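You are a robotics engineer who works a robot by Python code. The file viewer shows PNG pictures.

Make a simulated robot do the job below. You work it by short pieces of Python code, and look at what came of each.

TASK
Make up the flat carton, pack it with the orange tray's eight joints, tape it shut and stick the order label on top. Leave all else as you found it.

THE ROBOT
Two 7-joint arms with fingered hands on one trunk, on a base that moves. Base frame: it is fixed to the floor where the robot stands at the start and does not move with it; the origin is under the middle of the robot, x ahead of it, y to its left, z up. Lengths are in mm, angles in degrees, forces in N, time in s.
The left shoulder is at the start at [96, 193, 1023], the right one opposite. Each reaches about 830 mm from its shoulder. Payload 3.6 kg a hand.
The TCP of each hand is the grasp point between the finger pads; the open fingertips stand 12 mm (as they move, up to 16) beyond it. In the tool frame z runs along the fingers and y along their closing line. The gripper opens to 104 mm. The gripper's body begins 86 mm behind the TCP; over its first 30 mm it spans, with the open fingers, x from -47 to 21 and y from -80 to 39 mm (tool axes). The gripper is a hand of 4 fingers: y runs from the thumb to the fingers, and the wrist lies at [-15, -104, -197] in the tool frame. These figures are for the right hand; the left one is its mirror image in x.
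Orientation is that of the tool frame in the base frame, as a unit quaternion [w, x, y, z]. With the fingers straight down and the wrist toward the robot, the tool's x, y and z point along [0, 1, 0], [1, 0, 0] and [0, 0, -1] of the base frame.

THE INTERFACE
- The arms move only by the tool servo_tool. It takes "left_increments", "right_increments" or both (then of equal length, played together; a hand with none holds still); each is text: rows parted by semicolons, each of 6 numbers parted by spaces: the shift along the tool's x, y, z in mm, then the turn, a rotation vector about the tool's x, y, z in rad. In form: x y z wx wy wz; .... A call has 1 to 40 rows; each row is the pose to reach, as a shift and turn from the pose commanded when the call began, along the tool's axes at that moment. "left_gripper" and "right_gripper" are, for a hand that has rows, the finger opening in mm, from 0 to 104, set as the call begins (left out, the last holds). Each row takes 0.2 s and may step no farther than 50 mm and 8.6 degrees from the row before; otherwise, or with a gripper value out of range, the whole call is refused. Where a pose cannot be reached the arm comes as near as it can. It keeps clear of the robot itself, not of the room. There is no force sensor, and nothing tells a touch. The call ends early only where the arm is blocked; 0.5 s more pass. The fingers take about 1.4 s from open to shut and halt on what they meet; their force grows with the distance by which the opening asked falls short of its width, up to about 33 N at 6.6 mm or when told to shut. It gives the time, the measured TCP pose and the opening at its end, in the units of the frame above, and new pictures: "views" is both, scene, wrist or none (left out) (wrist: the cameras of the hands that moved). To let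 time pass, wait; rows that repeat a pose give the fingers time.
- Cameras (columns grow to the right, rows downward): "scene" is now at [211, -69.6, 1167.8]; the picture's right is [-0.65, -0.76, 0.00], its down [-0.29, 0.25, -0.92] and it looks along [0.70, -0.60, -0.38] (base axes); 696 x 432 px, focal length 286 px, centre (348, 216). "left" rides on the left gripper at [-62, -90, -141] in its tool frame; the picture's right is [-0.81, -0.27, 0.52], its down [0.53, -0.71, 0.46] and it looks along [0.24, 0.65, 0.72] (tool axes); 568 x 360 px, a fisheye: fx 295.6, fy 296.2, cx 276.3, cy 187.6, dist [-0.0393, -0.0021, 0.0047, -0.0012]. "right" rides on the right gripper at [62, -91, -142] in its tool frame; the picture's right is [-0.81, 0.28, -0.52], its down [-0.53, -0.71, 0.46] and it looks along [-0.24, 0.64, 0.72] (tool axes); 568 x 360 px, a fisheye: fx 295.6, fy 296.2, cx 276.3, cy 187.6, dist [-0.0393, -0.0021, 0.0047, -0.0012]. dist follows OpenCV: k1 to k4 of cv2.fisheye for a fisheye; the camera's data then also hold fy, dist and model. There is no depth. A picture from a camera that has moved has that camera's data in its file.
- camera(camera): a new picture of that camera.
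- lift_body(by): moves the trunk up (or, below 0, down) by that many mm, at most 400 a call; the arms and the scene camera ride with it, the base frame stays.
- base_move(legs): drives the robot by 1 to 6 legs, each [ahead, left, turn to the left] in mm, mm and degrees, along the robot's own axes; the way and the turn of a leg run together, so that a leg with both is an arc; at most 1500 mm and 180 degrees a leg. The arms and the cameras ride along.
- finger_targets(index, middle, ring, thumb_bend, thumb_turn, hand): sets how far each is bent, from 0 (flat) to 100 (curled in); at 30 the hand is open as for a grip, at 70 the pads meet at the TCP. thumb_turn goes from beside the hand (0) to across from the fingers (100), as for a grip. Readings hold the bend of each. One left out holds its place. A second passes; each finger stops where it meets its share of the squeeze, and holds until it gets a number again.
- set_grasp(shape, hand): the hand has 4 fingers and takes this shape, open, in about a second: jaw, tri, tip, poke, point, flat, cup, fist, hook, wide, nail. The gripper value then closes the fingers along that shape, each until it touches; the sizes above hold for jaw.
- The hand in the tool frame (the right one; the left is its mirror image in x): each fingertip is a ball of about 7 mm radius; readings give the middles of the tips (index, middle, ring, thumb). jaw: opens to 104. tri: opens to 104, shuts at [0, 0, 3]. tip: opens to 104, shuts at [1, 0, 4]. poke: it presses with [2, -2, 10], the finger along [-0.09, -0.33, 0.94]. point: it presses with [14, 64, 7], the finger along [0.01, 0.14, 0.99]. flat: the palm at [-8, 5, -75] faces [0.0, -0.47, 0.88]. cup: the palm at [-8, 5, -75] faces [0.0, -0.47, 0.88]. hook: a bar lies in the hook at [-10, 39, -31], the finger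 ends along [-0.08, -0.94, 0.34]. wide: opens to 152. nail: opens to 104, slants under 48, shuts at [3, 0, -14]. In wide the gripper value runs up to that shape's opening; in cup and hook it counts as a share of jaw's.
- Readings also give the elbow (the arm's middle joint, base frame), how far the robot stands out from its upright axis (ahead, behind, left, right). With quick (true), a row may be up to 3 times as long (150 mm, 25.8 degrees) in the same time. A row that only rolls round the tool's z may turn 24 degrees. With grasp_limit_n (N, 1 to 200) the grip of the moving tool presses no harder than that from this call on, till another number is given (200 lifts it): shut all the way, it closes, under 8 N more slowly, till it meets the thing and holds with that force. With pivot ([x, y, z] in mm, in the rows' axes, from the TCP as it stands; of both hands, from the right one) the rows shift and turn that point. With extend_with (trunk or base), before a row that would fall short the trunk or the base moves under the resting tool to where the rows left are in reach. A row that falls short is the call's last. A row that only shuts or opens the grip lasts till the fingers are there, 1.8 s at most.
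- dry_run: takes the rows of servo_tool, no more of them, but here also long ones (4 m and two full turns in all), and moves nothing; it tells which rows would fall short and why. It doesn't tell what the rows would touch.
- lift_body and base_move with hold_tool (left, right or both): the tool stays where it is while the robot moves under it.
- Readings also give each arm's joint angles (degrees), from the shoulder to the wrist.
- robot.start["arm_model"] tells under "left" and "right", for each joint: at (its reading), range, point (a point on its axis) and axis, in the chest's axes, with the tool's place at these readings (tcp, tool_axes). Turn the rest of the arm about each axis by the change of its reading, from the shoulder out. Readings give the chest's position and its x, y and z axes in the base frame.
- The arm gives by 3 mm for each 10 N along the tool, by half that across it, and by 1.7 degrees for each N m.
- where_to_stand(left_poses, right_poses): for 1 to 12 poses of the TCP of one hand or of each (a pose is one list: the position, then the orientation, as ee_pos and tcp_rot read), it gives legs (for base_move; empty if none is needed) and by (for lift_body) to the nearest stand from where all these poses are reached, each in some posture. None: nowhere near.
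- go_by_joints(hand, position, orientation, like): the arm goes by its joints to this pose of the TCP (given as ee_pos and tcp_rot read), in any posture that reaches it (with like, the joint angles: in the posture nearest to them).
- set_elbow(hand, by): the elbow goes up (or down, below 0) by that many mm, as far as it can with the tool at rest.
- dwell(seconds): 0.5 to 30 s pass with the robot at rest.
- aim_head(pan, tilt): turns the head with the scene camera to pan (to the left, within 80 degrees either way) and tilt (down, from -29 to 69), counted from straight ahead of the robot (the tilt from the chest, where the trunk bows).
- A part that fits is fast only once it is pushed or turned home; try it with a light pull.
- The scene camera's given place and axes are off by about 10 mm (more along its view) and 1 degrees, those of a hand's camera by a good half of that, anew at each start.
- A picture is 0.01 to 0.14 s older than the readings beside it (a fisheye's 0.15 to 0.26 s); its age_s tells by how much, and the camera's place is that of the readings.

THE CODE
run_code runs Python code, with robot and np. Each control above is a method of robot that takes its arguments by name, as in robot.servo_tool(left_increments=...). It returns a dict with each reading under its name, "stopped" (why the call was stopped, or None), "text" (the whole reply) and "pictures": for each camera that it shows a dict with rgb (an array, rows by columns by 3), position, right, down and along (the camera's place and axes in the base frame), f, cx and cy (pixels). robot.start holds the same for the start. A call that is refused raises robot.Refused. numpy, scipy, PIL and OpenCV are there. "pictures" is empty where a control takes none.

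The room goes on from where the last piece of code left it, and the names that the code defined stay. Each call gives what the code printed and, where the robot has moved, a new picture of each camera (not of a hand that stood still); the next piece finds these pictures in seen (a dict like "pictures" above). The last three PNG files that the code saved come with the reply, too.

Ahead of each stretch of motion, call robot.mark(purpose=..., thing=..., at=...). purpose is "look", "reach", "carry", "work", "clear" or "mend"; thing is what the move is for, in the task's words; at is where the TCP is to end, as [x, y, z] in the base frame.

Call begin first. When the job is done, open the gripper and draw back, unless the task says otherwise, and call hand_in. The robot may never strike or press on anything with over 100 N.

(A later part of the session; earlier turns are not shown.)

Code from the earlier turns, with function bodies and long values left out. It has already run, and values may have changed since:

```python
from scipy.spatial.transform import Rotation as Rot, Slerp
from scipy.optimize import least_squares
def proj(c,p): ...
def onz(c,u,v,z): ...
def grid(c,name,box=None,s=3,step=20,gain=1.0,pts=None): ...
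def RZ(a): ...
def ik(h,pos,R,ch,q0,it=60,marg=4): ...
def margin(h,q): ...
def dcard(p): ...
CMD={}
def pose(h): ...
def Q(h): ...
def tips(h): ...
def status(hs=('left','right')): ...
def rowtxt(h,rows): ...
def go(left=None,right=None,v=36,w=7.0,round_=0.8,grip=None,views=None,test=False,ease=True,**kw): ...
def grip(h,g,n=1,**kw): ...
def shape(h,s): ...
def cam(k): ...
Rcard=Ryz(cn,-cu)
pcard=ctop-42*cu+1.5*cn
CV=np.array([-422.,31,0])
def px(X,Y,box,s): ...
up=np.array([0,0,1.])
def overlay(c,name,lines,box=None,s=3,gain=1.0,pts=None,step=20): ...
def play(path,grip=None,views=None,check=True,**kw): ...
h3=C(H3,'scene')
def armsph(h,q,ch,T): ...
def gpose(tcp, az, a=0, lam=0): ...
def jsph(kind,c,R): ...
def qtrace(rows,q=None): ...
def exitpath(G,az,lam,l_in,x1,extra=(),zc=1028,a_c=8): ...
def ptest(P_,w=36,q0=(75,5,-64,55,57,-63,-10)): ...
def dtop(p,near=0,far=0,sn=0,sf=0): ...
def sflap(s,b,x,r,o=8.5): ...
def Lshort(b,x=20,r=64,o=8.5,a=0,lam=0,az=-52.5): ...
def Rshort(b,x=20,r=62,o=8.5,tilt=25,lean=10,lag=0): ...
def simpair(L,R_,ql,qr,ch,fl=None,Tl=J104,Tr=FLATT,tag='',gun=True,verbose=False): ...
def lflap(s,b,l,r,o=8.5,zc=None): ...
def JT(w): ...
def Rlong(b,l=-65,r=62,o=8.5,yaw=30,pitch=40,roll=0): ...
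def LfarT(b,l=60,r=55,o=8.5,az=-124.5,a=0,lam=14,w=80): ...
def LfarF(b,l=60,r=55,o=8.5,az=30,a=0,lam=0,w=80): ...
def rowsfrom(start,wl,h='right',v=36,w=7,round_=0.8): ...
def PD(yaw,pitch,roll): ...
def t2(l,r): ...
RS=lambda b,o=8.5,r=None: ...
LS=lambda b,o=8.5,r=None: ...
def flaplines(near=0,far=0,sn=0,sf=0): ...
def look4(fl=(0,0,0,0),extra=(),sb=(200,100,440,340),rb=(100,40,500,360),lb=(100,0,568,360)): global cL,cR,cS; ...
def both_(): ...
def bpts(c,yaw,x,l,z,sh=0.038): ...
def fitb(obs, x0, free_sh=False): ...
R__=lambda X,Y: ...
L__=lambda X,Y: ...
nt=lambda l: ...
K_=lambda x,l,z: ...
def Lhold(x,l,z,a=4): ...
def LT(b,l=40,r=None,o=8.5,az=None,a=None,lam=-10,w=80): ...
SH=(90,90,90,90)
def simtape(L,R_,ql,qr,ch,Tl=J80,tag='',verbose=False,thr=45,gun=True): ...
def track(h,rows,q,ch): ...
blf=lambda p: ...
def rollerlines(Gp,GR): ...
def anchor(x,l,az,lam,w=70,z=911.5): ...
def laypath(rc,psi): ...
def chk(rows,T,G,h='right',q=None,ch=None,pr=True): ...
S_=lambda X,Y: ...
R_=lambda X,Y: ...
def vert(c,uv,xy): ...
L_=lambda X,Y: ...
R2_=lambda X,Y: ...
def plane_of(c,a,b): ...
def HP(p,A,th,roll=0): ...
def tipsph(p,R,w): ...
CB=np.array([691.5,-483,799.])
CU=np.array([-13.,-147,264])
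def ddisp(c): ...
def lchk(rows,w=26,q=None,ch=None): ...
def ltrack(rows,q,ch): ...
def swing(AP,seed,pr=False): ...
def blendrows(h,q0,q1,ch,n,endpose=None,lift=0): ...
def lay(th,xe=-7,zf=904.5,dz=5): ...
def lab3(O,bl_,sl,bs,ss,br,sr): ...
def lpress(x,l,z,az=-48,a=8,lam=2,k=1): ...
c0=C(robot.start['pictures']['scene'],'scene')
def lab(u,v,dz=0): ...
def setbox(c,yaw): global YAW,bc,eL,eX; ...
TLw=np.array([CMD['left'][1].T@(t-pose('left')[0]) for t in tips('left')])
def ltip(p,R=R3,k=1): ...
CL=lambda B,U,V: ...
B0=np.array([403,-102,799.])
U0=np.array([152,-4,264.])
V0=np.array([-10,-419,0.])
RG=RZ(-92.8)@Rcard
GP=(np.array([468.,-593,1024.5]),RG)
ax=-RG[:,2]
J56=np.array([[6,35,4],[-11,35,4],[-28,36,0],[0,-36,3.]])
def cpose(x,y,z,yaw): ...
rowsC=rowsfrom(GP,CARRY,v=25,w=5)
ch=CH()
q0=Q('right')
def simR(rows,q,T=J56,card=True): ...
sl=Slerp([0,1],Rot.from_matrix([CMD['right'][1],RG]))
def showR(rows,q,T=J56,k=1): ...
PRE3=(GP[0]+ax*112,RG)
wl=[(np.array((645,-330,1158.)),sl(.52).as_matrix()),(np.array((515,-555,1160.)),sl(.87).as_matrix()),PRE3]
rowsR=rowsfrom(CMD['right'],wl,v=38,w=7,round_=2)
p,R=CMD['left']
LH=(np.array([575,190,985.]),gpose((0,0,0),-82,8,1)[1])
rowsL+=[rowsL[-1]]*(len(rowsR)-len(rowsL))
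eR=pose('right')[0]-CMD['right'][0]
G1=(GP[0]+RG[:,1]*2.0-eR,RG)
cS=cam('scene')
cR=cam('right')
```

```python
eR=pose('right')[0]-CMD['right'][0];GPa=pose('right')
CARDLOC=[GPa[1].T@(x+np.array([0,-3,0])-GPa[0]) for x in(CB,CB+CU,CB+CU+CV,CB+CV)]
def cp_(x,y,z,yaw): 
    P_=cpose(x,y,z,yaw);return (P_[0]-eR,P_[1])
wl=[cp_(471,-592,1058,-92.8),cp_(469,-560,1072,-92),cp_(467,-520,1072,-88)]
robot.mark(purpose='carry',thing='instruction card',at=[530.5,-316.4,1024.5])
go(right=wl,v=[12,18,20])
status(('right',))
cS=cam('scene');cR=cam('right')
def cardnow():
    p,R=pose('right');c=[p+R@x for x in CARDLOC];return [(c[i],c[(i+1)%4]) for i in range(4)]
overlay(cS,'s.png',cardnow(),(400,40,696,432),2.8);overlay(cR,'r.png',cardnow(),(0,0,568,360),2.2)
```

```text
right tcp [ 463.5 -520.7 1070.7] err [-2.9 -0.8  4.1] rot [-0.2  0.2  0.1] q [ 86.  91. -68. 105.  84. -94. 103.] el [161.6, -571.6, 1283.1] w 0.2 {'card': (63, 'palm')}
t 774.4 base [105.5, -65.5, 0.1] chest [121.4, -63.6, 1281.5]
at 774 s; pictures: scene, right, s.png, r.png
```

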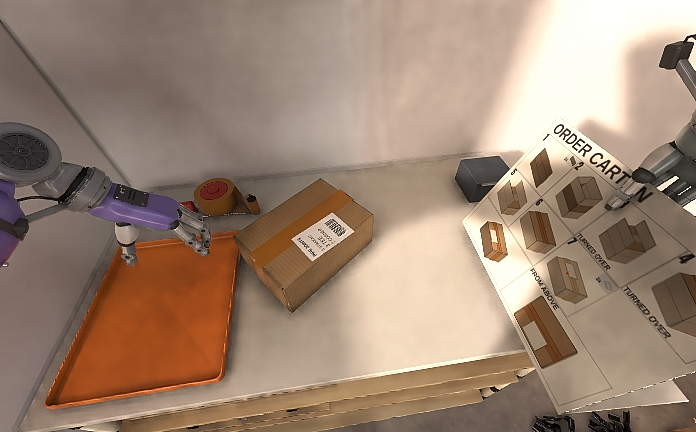

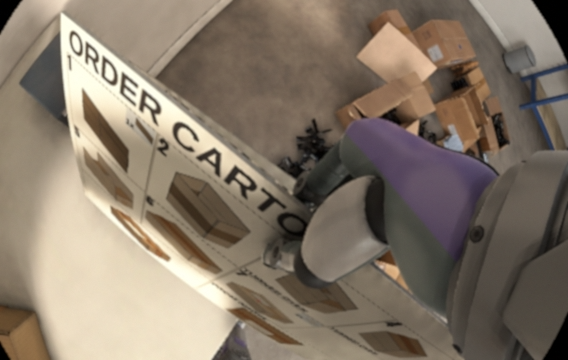

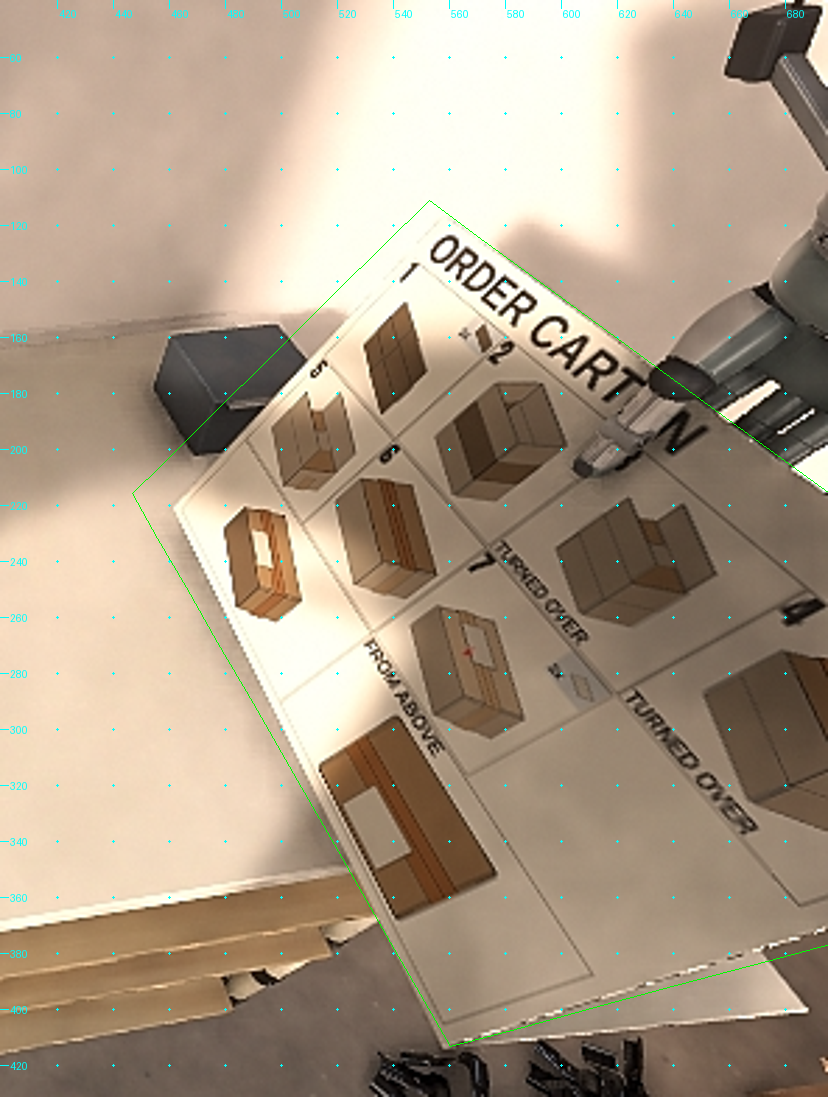

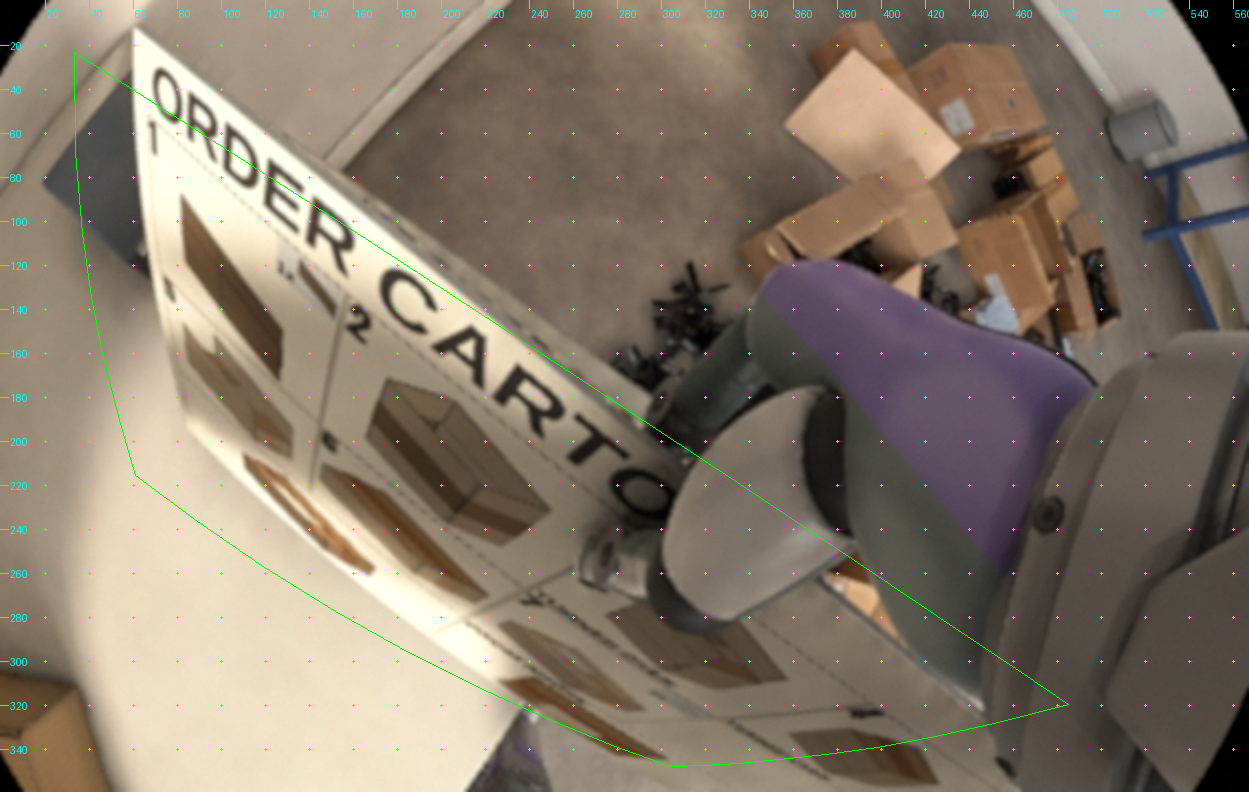

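```python
CM={'BL':B0,'TL':B0+U0,'TR':B0+U0+V0,'BR':B0+V0}
CM={k:v-pcard for k,v in CM.items()};CM['RL']=np.array([557,-106,802.])-pcard;CM['RR']=CM['RL']+V0
def fitc(obs,p0,R0):
    def f(x):
        R=Rot.from_rotvec(x[3:]/200).as_matrix()@R0
        return np.concatenate([proj(c,x[:3]+R@CM[k])-uv for c,k,uv in obs])
    r=least_squares(f,np.r_[p0,0,0,0]);R=Rot.from_rotvec(r.x[3:]/200).as_matrix()@R0
    print('res',np.round(r.fun,1));print('p',r.x[:3],'yaw,pitch,roll',Rot.from_matrix(R).as_euler('ZYX',degrees=True));print({k:np.round(r.x[:3]+R@v).tolist() for k,v in CM.items()})
    return r.x[:3],R
bs=(400,40,696,432);br=(0,0,568,360)
obs=[(cS,'BL',np.array(px(173,508,bs,2.8))),(cS,'BR',np.array(px(444,1048,bs,2.8))),(cS,'RR',np.array(px(808,1010,bs,2.8))),(cR,'TL',np.array(px(135,27,br,2.2))),(cR,'BL',np.array(px(187,428,br,2.2)))]
pc,Rc=fitc(obs,pose('right')[0],RZ(-90))
print(pose('right')[0])
```

```text
res [ 1.1  6.2  4.9 -1.  -7.6  3.4 -4.2 -5.6  6.4  2.8]
p [ 480.1 -516.6 1089.5] yaw,pitch,roll [-96.3  -6.  -11.7]
{'BL': [654.0, -436.0, 813.0], 'TL': [690.0, -565.0, 1087.0], 'TR': [284.0, -501.0, 1171.0], 'BR': [248.0, -373.0, 897.0], 'RL': [634.0, -588.0, 833.0], 'RR': [228.0, -524.0, 917.0]}
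[ 463.5 -520.7 1070.7]
at 774 s; pictures: none, as the robot has not moved
```

```python
rr_=onz(cS,*px(746,964,bs,2.8),802);print(rr_,RZ(92.8)@(rr_-np.array([468,-596,1024.5])),CM['RR'],CM['BR'])
bl_=onz(cS,*px(202,497,bs,2.8),800);br_=onz(cS,*px(466,999,bs,2.8),800);print(bl_,br_,RZ(92.8)@(bl_-np.array([468,-596,1024.5])),RZ(92.8)@(br_-np.array([468,-596,1024.5])),CM['BL'])
CM['RR']=RZ(92.8)@(rr_-np.array([468,-596,1024.5]));CM['RL']=CM['RR']-V0
pin=RZ(92.8)@(GPa[0]-np.array([468,-596,1024.5]));print(pin)
def fitc(obs,p0,R0,w=1.0):
    def f(x):
        R=Rot.from_rotvec(x[3:]/200).as_matrix()@R0
        return np.concatenate([proj(c,x[:3]+R@CM[k])-uv for c,k,uv in obs]+[w*(x[:3]+R@pin-pose('right')[0])])
    r=least_squares(f,np.r_[p0,0,0,0]);R=Rot.from_rotvec(r.x[3:]/200).as_matrix()@R0
    print('res',np.round(r.fun,1));print('p',r.x[:3],'yaw,pitch,roll',Rot.from_matrix(R).as_euler('ZYX',degrees=True));print({k:np.round(r.x[:3]+R@v).tolist() for k,v in CM.items()})
    return r.x[:3],R
pc,Rc=fitc(obs,pose('right')[0],RZ(-90))
pc,Rc=fitc(obs[:3],pose('right')[0],RZ(-90))
def cardl(pc,Rc): return [(pc+Rc@CM[a],pc+Rc@CM[b]) for a,b in(('BL','TL'),('TL','TR'),('TR','BR'),('BR','BL'),('BL','RL'),('RL','RR'),('RR','BR'))]
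overlay(cS,'s.png',cardl(pc,Rc),(400,40,696,432),2.8,gain=.8);overlay(cR,'r.png',cardl(pc,Rc),(0,0,568,360),2.2)
cL=cam('left');overlay(cL,'l.png',cardl(pc,Rc),(120,0,340,120),5)
```

```text
[ 255.6 -635.6  802. ] [  50.  -210.2 -222.5] [  16.5 -208.6 -222.5] [-137.5 -204.6 -225.5]
[ 692.  -484.5  800. ] [ 270.7 -452.1  800. ] [-122.3  218.3 -224.5] [-134.1 -204.1 -224.5] [-127.5  214.4 -225.5]
[-0.4  3.4 -2.4]
res [ 0.2  1.5  0.2  0.9 -1.1  0.2 -0.4 -0.   0.1 -0.8  0.1 -0.6  0.9]
p [ 460.4 -521.2 1074.2] yaw,pitch,roll [-94.2  -6.4  -4.3]
{'BL': [664.0, -436.0, 820.0], 'TL': [671.0, -559.0, 1099.0], 'TR': [255.0, -514.0, 1130.0], 'BR': [248.0, -392.0, 851.0], 'RL': [645.0, -621.0, 845.0], 'RR': [229.0, -577.0, 875.0]}
res [ 0.9  1.3  0.1  0.3 -0.7 -0.4 -0.  -0.1  0.6]
p [ 460.3 -520.5 1073.9] yaw,pitch,roll [-94.3  -7.1  -4.1]
{'BL': [665.0, -439.0, 820.0], 'TL': [671.0, -558.0, 1100.0], 'TR': [255.0, -513.0, 1129.0], 'BR': [249.0, -394.0, 848.0], 'RL': [646.0, -623.0, 846.0], 'RR': [230.0, -578.0, 875.0]}
at 774 s; pictures: s.png, r.png, l.png
```

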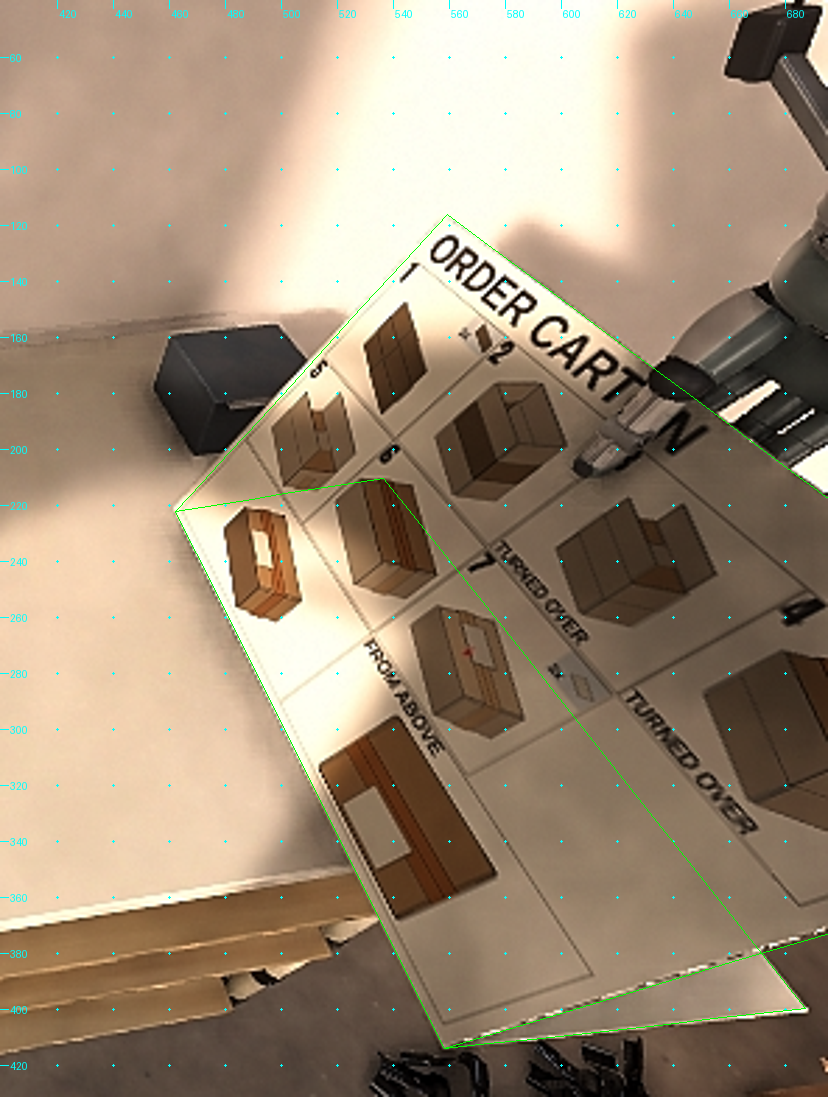

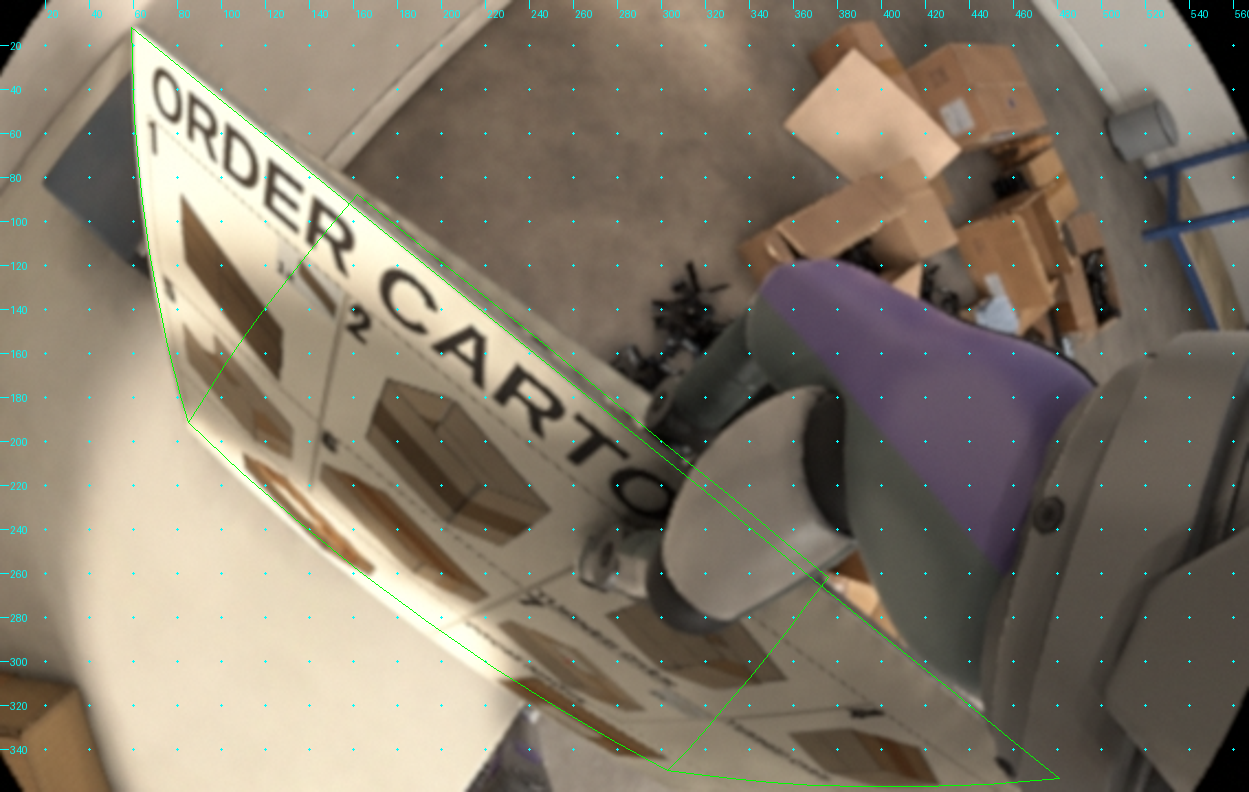

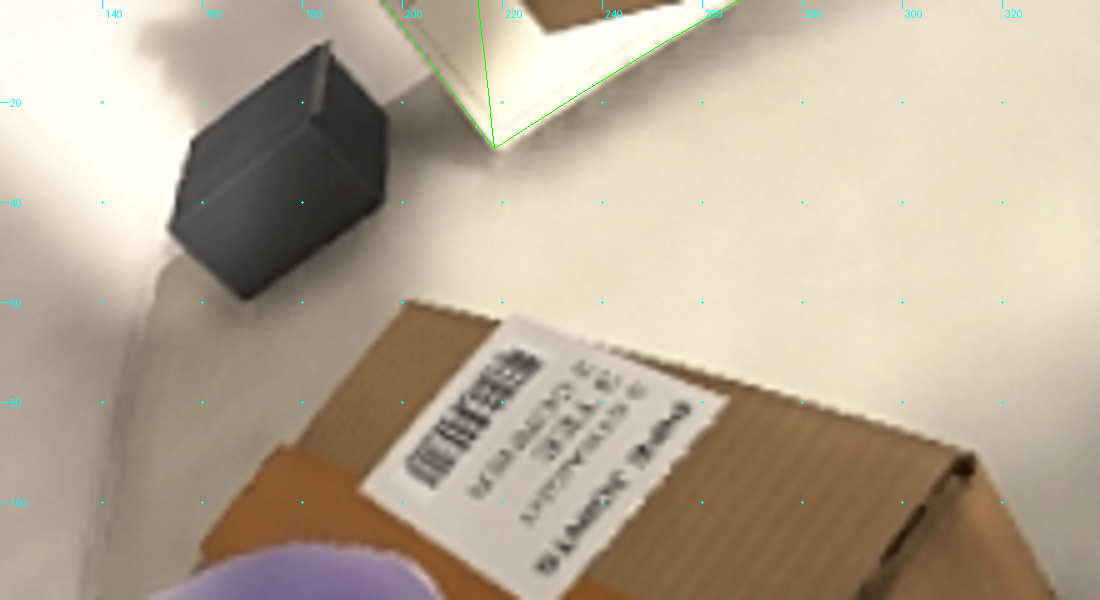

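```python
print(onz(h3,*px(193,382,(340,0,696,260),3.4),803))
grid(h3,'a.png',(380,90,430,190),8,gain=1.0,step=10)
grid(c0,'b.png',(200,330,290,432),8,step=10)
print(onz(c0,215,367,803))
b=(0,130,420,432)
overlay(cS,'s.png',flaplines(*SH)+cardl(pcard,np.eye(3)),(200,140,560,400),3.4)
```

```text
[ 593.4 -106.4  803. ]
[ 586.7 -106.1  803. ]
at 774 s; pictures: a.png, b.png, s.png
```

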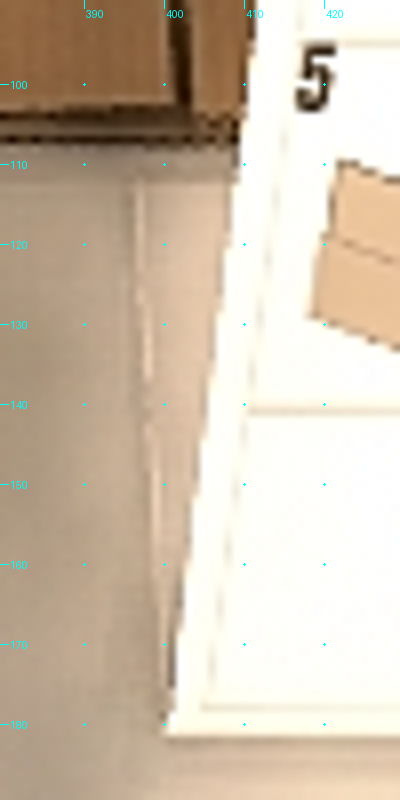

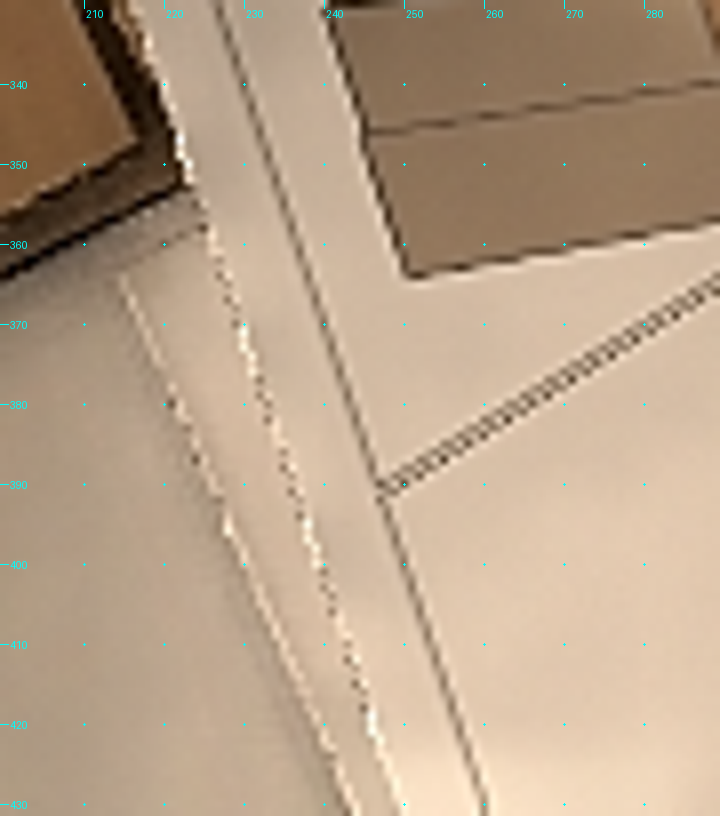

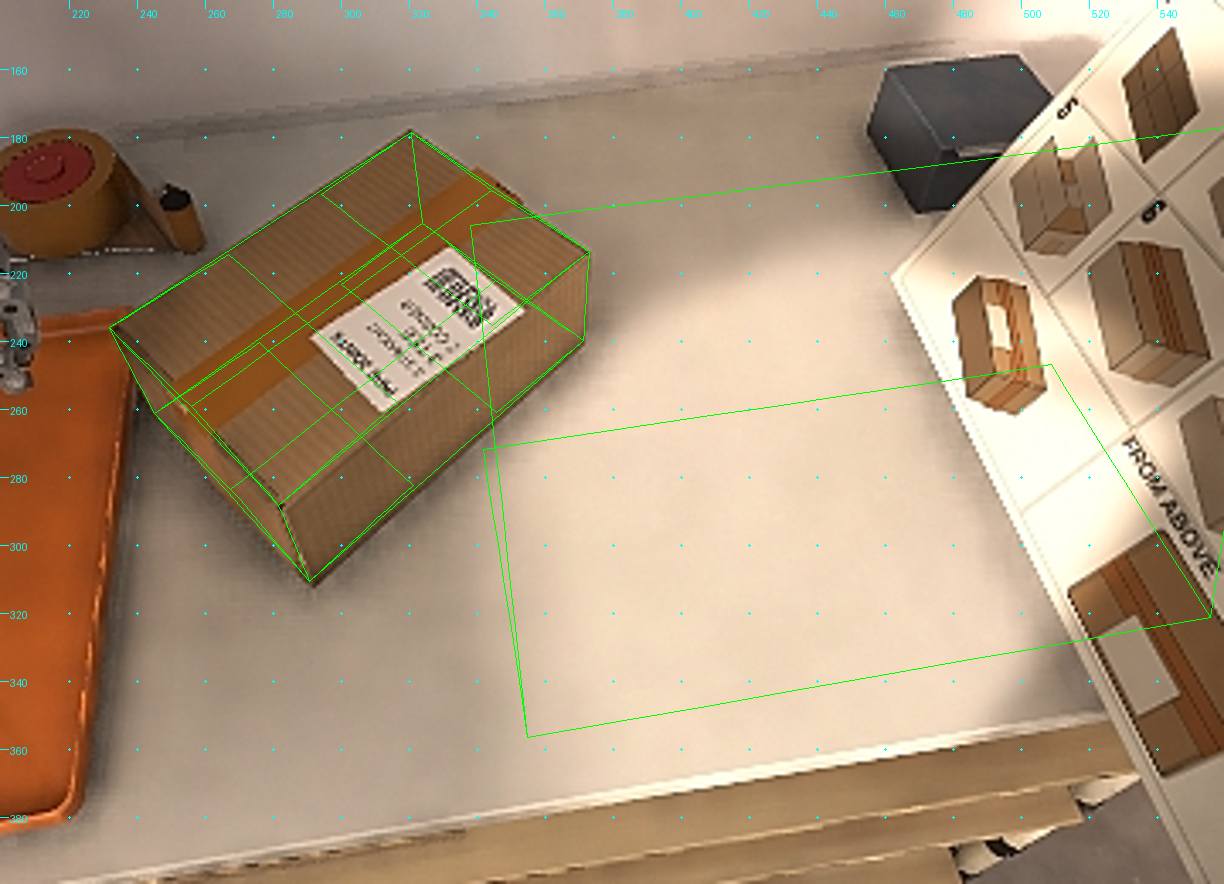

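```python
pc,Rc=fitc(obs,pose('right')[0],RZ(-90))
ph,Rh=pose('right');eR=ph-CMD['right'][0]
HLOC=(Rh.T@(pc-ph),Rh.T@Rc)
def held(P_): 
    p=P_[0]+eR;return p+P_[1]@HLOC[0],P_[1]@HLOC[1]
hy=lambda R:np.degrees(Rot.from_matrix(R@Rcard.T).as_rotvec()[2])
cy=Rot.from_matrix(Rc).as_euler('ZYX',degrees=True)[0];dy=hy(Rh)-cy;print('hand yaw',hy(Rh),dy)
BLt=np.array([399,-112,800.])
Rh0=RZ(dy)@Rcard;pfirst=BLt-(Rh0@HLOC[1])@CM['BL']-Rh0@HLOC[0];pfin=BLt-(CM['BL']-pin)-up*1;print(pfirst,pfin)
wl=[cp_(466,-470,1078,-72),cp_(462,-420,1078,-48),cp_(462,-375,1078,-20),cp_(pfirst[0]-14,pfirst[1]-8,1074,dy-2),cp_(pfirst[0],pfirst[1],pfirst[2]+12,dy)]
rows=rowsfrom(CMD['right'],wl,v=22,w=4.5,round_=1.5)
q=Q('right')
for i,P_ in enumerate(rows):
    q,e=ik('right',*P_,ch,q,it=25,marg=1);a,Rr=held(P_);pts=[u+(v-u)*t for u,v in cardl(a,Rr) for t in np.linspace(0,1,9)]
    if i%2==0 or i==len(rows)-1: print(i,np.round(P_[0]+eR),np.round(q),round(margin('right',q)),round(e),'box',round(min(dtop(x,*SH) for x in pts)),'disp',round(min(ddisp(x) for x in pts)),'minx',round(min(x[0] for x in pts)),np.round(a+Rr@CM['BR']),'z',round(min(x[2] for x in pts)))
print(robot.dry_run(right_increments=rowtxt('right',rows))['text'][:200])
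```

```text
res [ 0.2  1.5  0.2  0.9 -1.1  0.2 -0.4 -0.   0.1 -0.8  0.1 -0.6  0.9]
p [ 460.4 -521.2 1074.2] yaw,pitch,roll [-94.2  -6.4  -4.3]
{'BL': [664.0, -436.0, 820.0], 'TL': [671.0, -559.0, 1099.0], 'TR': [255.0, -514.0, 1130.0], 'BR': [248.0, -392.0, 851.0], 'RL': [645.0, -621.0, 845.0], 'RR': [229.0, -577.0, 875.0]}
hand yaw -87.9449303673837 6.297134398709289
[ 499.4 -306.6 1049. ] [ 526.2 -323.  1022.1]
0 [ 464. -517. 1071.] [ 86.  91. -68. 105.  84. -94. 103.] 21 0 box 236 disp 88 minx 231 [ 247. -391.  851.] z 822
2 [ 465. -493. 1075.] [ 86.  90. -67. 108.  84. -94.  99.] 21 0 box 186 disp 83 minx 234 [ 234. -397.  854.] z 826
4 [ 465. -468. 1077.] [ 87.  88. -67. 111.  84. -95.  95.] 20 0 box 137 disp 76 minx 222 [ 222. -409.  857.] z 828
6 [ 464. -449. 1078.] [ 87.  86. -67. 113.  84. -95.  90.] 20 0 box 105 disp 86 minx 215 [ 215. -427.  858.] z 829
8 [ 463. -430. 1078.] [ 87.  85. -66. 115.  84. -95.  84.] 20 0 box 98 disp 121 minx 213 [ 213. -447.  858.] z 829
10 [ 462. -414. 1078.] [ 87.  83. -66. 117.  84. -95.  79.] 20 0 box 99 disp 164 minx 218 [ 218. -469.  858.] z 829
12 [ 462. -400. 1078.] [ 87.  81. -66. 118.  84. -94.  72.] 21 0 box 96 disp 197 minx 229 [ 229. -491.  858.] z 829
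14 [ 462. -385. 1078.] [ 88.  79. -66. 119.  84. -94.  66.] 21 0 box 80 disp 221 minx 245 [ 245. -511.  858.] z 829
16 [ 465. -369. 1077.] [ 88.  77. -66. 119.  84. -94.  61.] 21 0 box 56 disp 232 minx 270 [ 270. -526.  857.] z 828
18 [ 473. -348. 1076.] [ 89.  72. -67. 119.  83. -95.  55.] 20 0 box 44 disp 227 minx 304 [ 304. -533.  856.] z 827
20 [ 482. -326. 1074.] [ 89.  67. -67. 117.  83. -95.  50.] 20 0 box 34 disp 208 minx 343 [ 343. -535.  854.] z 825
22 [ 496. -309. 1064.] [ 89.  63. -68. 115.  81. -95.  45.] 20 0 box 23 disp 178 minx 380 [ 380. -531.  844.] z 815
23 [ 499. -307. 1061.] [ 89.  62. -69. 114.  81. -94.  45.] 21 0 box 20 disp 172 minx 386 [ 386. -530.  841.] z 812
every row is in reach
right fingertips at the last pose, as now bent (base frame): [[502.0, -300.0, 1056.0], [503.0, -318.0, 1059.0], [503.0, -333.0, 1061.0], [492.0, -306.0, 1063.0]]
at 774 s; pictures: scene
```

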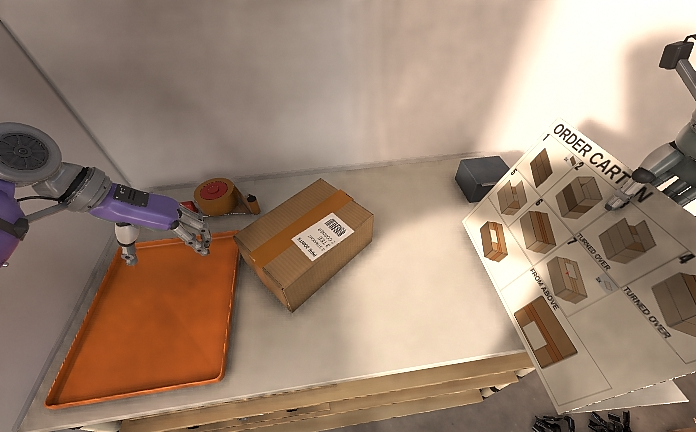

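```python
robot.mark(purpose='carry',thing='instruction card',at=[float(x) for x in pfin])
play({'right':rows})
status(('right',))
cS=cam('scene');cR=cam('right');cL=cam('left')
a,Rr=held((pose('right')[0]-eR,pose('right')[1]))
overlay(cS,'s.png',cardl(a,Rr),(260,100,696,432),2.8,gain=.85);overlay(cR,'r.png',cardl(a,Rr),(0,0,568,360),2.2);overlay(cL,'l.png',cardl(a,Rr),(180,0,460,180),4)
```

```text
right tcp [ 502.7 -306.5 1058.8] err [ 0.5 -0.7  1.9] rot [-0.5  0.1  0.1] q [ 90.  62. -71. 114.  81. -94.  45.] el [307.4, -518.1, 1242.4] w 0.0 {}
t 779.7 base [105.5, -65.5, 0.1] chest [120.4, -64.1, 1284.7]
at 780 s; pictures: scene, right, s.png, r.png, l.png
```

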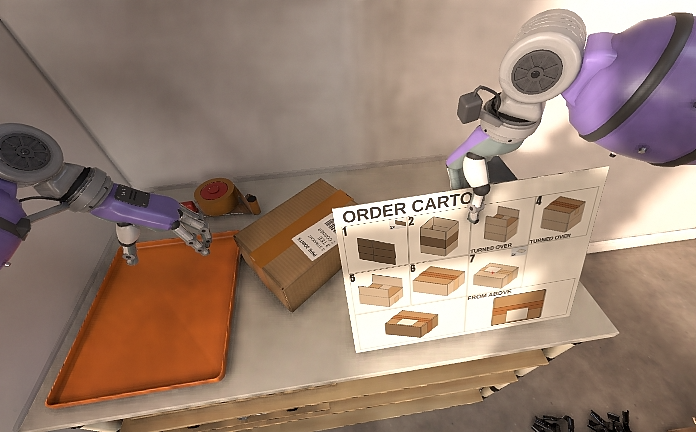

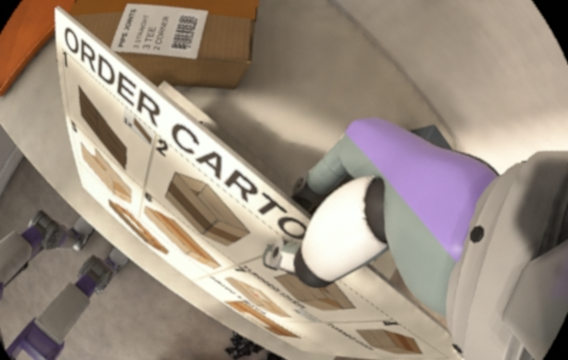

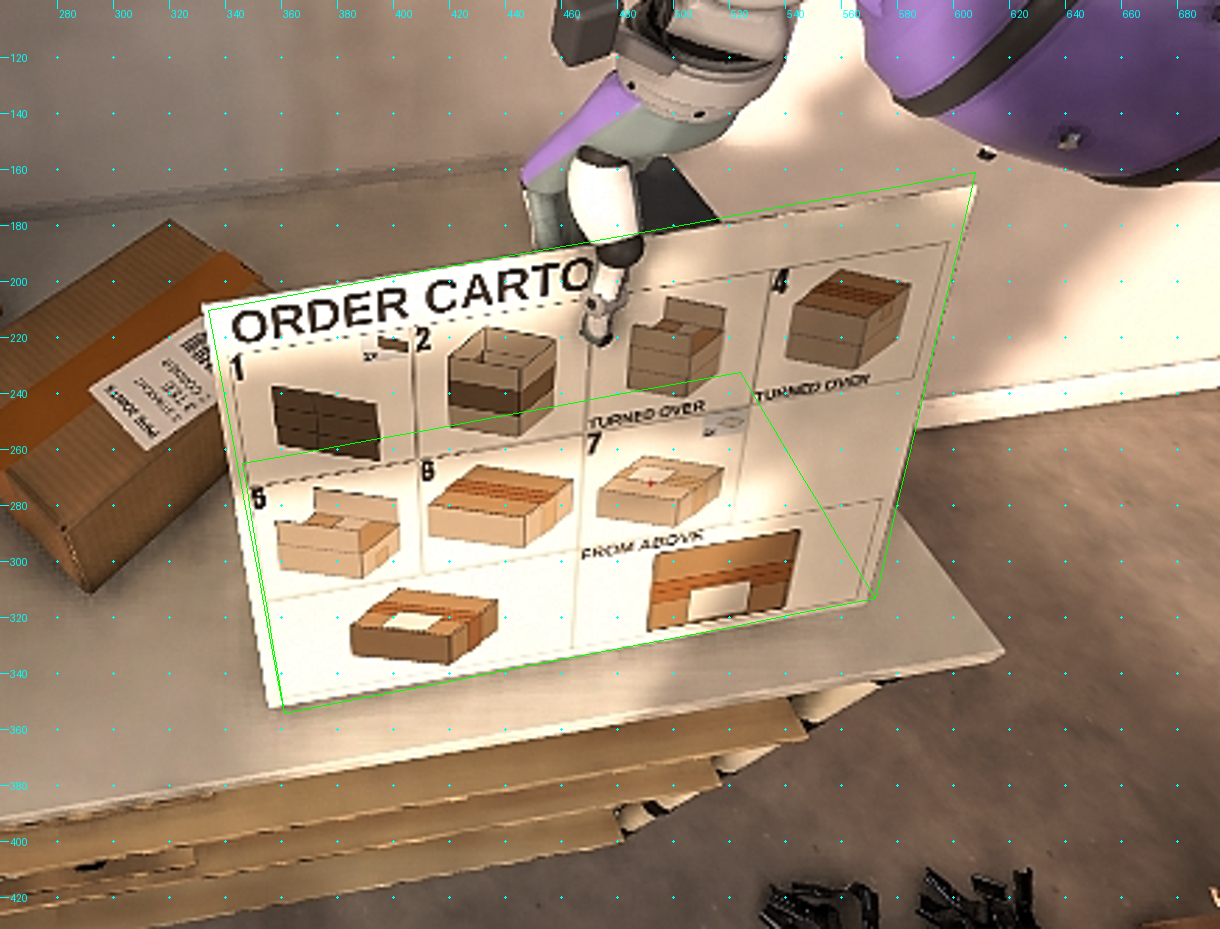

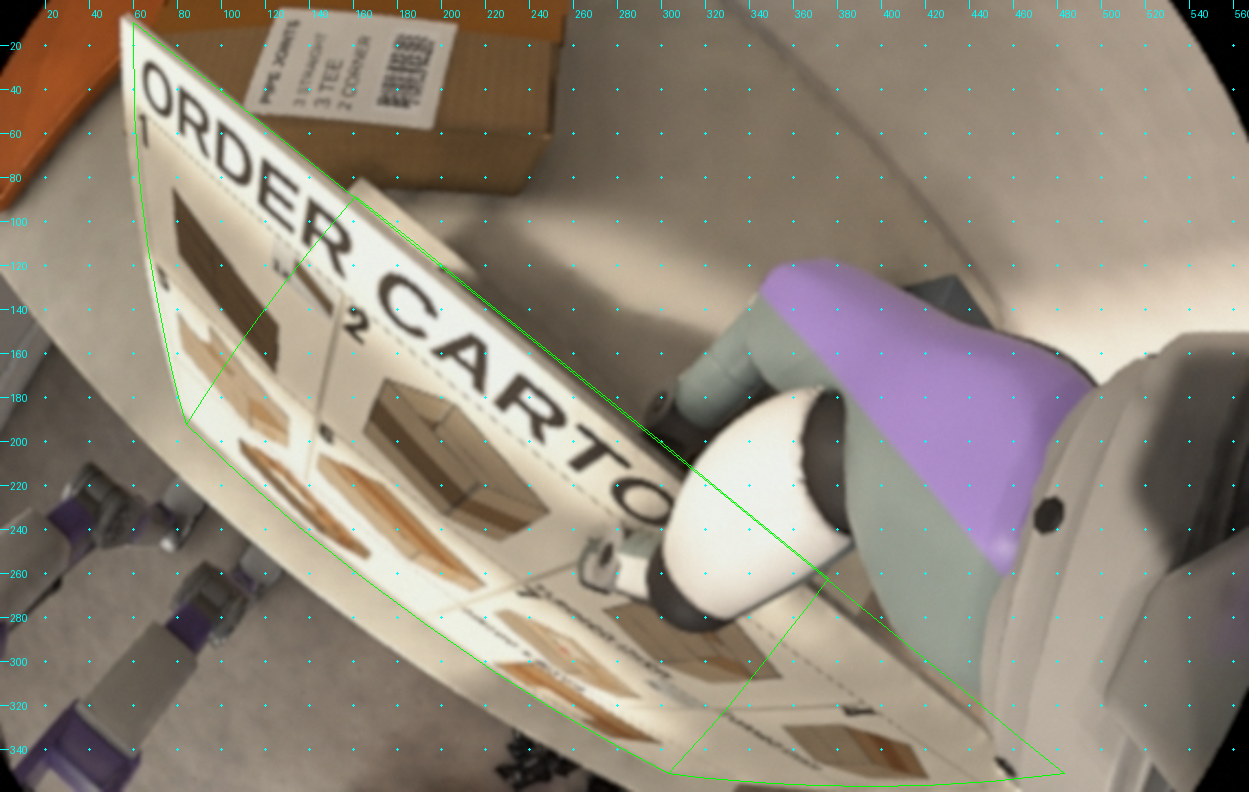

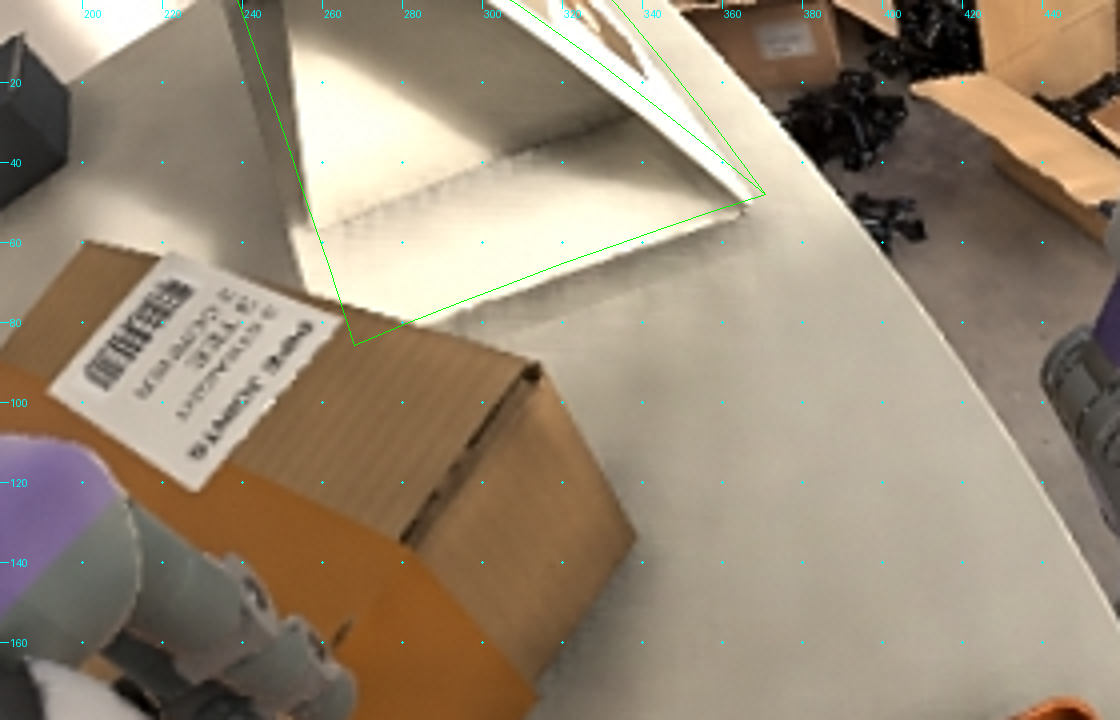

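```python
bs=(260,100,696,432);bl2=(180,0,460,180)
CM['RL']=np.array([592,-106,802.])-pcard;CM['RR']=CM['RL']+V0
obs=[(cS,'TL',np.array(px(202,304,bs,2.8))),(cS,'TR',np.array(px(976,185,bs,2.8))),(cS,'BL',np.array(px(269,708,bs,2.8))),(cS,'BR',np.array(px(867,600,bs,2.8))),(cR,'TL',np.array(px(122,15,br,2.2))),(cR,'RL',np.array(px(361,179,br,2.2))),(cL,'BL',np.array(px(754,205,bl2,4)))]
pc,Rc=fitc(obs,pose('right')[0],np.eye(3),w=.5)
print(blf(pc+Rc@CM['RL']))
print([blf(onz(cR,*px(*u,br,2.2),801)) for u in((400,187),(520,190))],blf(onz(cS,*px(90,592,bs,2.8),801)))
overlay(cR,'r.png',cardl(pc,Rc)+flaplines(*SH),(100,0,300,140),6,gain=1.2)
```

```text
res [ 0.8  1.   1.4 -1.4  1.5 -1.3 -1.8  0.4  1.1 -0.2 -2.   0.3  1.   1.  -0.8  1.4  0.9]
p [ 501.1 -306.8 1063.2] yaw,pitch,roll [-0.5 -7.6 -4. ]
{'BL': [408.0, -108.0, 809.0], 'TL': [524.0, -94.0, 1090.0], 'TR': [507.0, -512.0, 1118.0], 'BR': [391.0, -526.0, 836.0], 'RL': [595.0, -113.0, 837.0], 'RR': [578.0, -531.0, 864.0]}
[-100.4  -19.9  836.9]
[array([-90.2, -48.3, 801. ]), array([ -85.6, -134.6,  801. ])] [-91.2 129.2 801. ]
at 780 s; pictures: r.png
```

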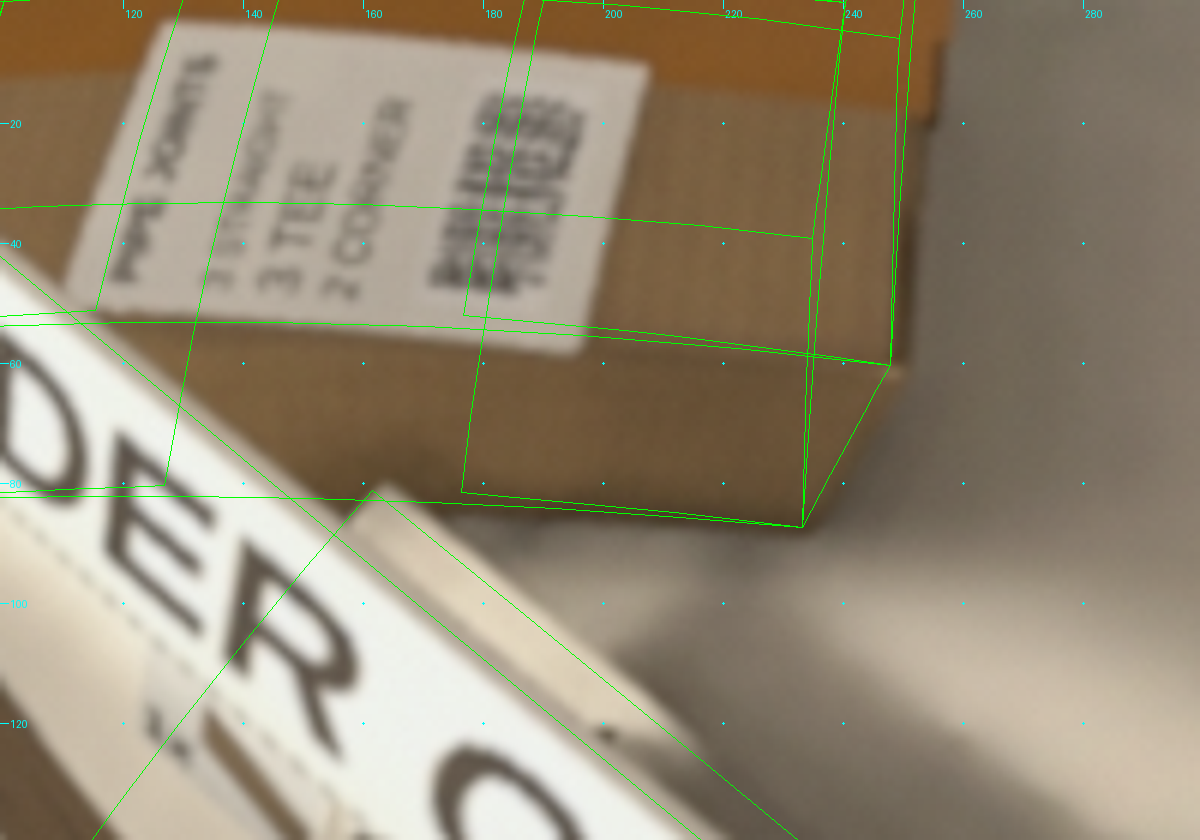

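```python
eR=pose('right')[0]-CMD['right'][0];ph=pose('right')[0]
BLt=np.array([400,-114,800.]);arm=CM['BL']-pin
f1=ph+(BLt-(pc+Rc@CM['BL']))
f2=BLt-Rot.from_euler('ZYX',[-.3,-6.5,0],degrees=True).as_matrix()@arm
f25=BLt-Rot.from_euler('ZYX',[-.3,-3,0],degrees=True).as_matrix()@arm
f3=BLt-Rot.from_euler('ZYX',[-.3,0,0],degrees=True).as_matrix()@arm-up*1.5
print(f1,f2,f25,f3)
robot.mark(purpose='carry',thing='instruction card',at=[float(x) for x in f3])
go(right=[cp_(*f1,6),cp_(*f2,3.5),cp_(*f25,2),cp_(*f3,1)],v=[6,6,7,5])
status(('right',))
cS=cam('scene');cR=cam('right');cL=cam('left')
overlay(cS,'s.png',cardl(pcard,np.eye(3)),bs,2.8,gain=.85);grid(cR,'r.png',(0,0,300,200),4);overlay(cL,'l.png',cardl(pcard,np.eye(3)),bl2,4)
```

```text
[ 494.5 -312.8 1050.2] [ 500.  -325.6 1036.1] [ 514.2 -325.6 1029.5] [ 526.1 -325.7 1021.6]
right tcp [ 526.4 -326.5 1023.1] err [ 0.8 -1.5  3.4] rot [-0.6  0.4  0.2] q [ 86.  61. -72. 107.  77. -89.  44.] el [305.6, -518.5, 1232.4] w 0.0 {}
t 782.7 base [105.5, -65.5, 0.1] chest [120.4, -64.1, 1284.7]
at 783 s; pictures: scene, right, s.png, r.png, l.png
```

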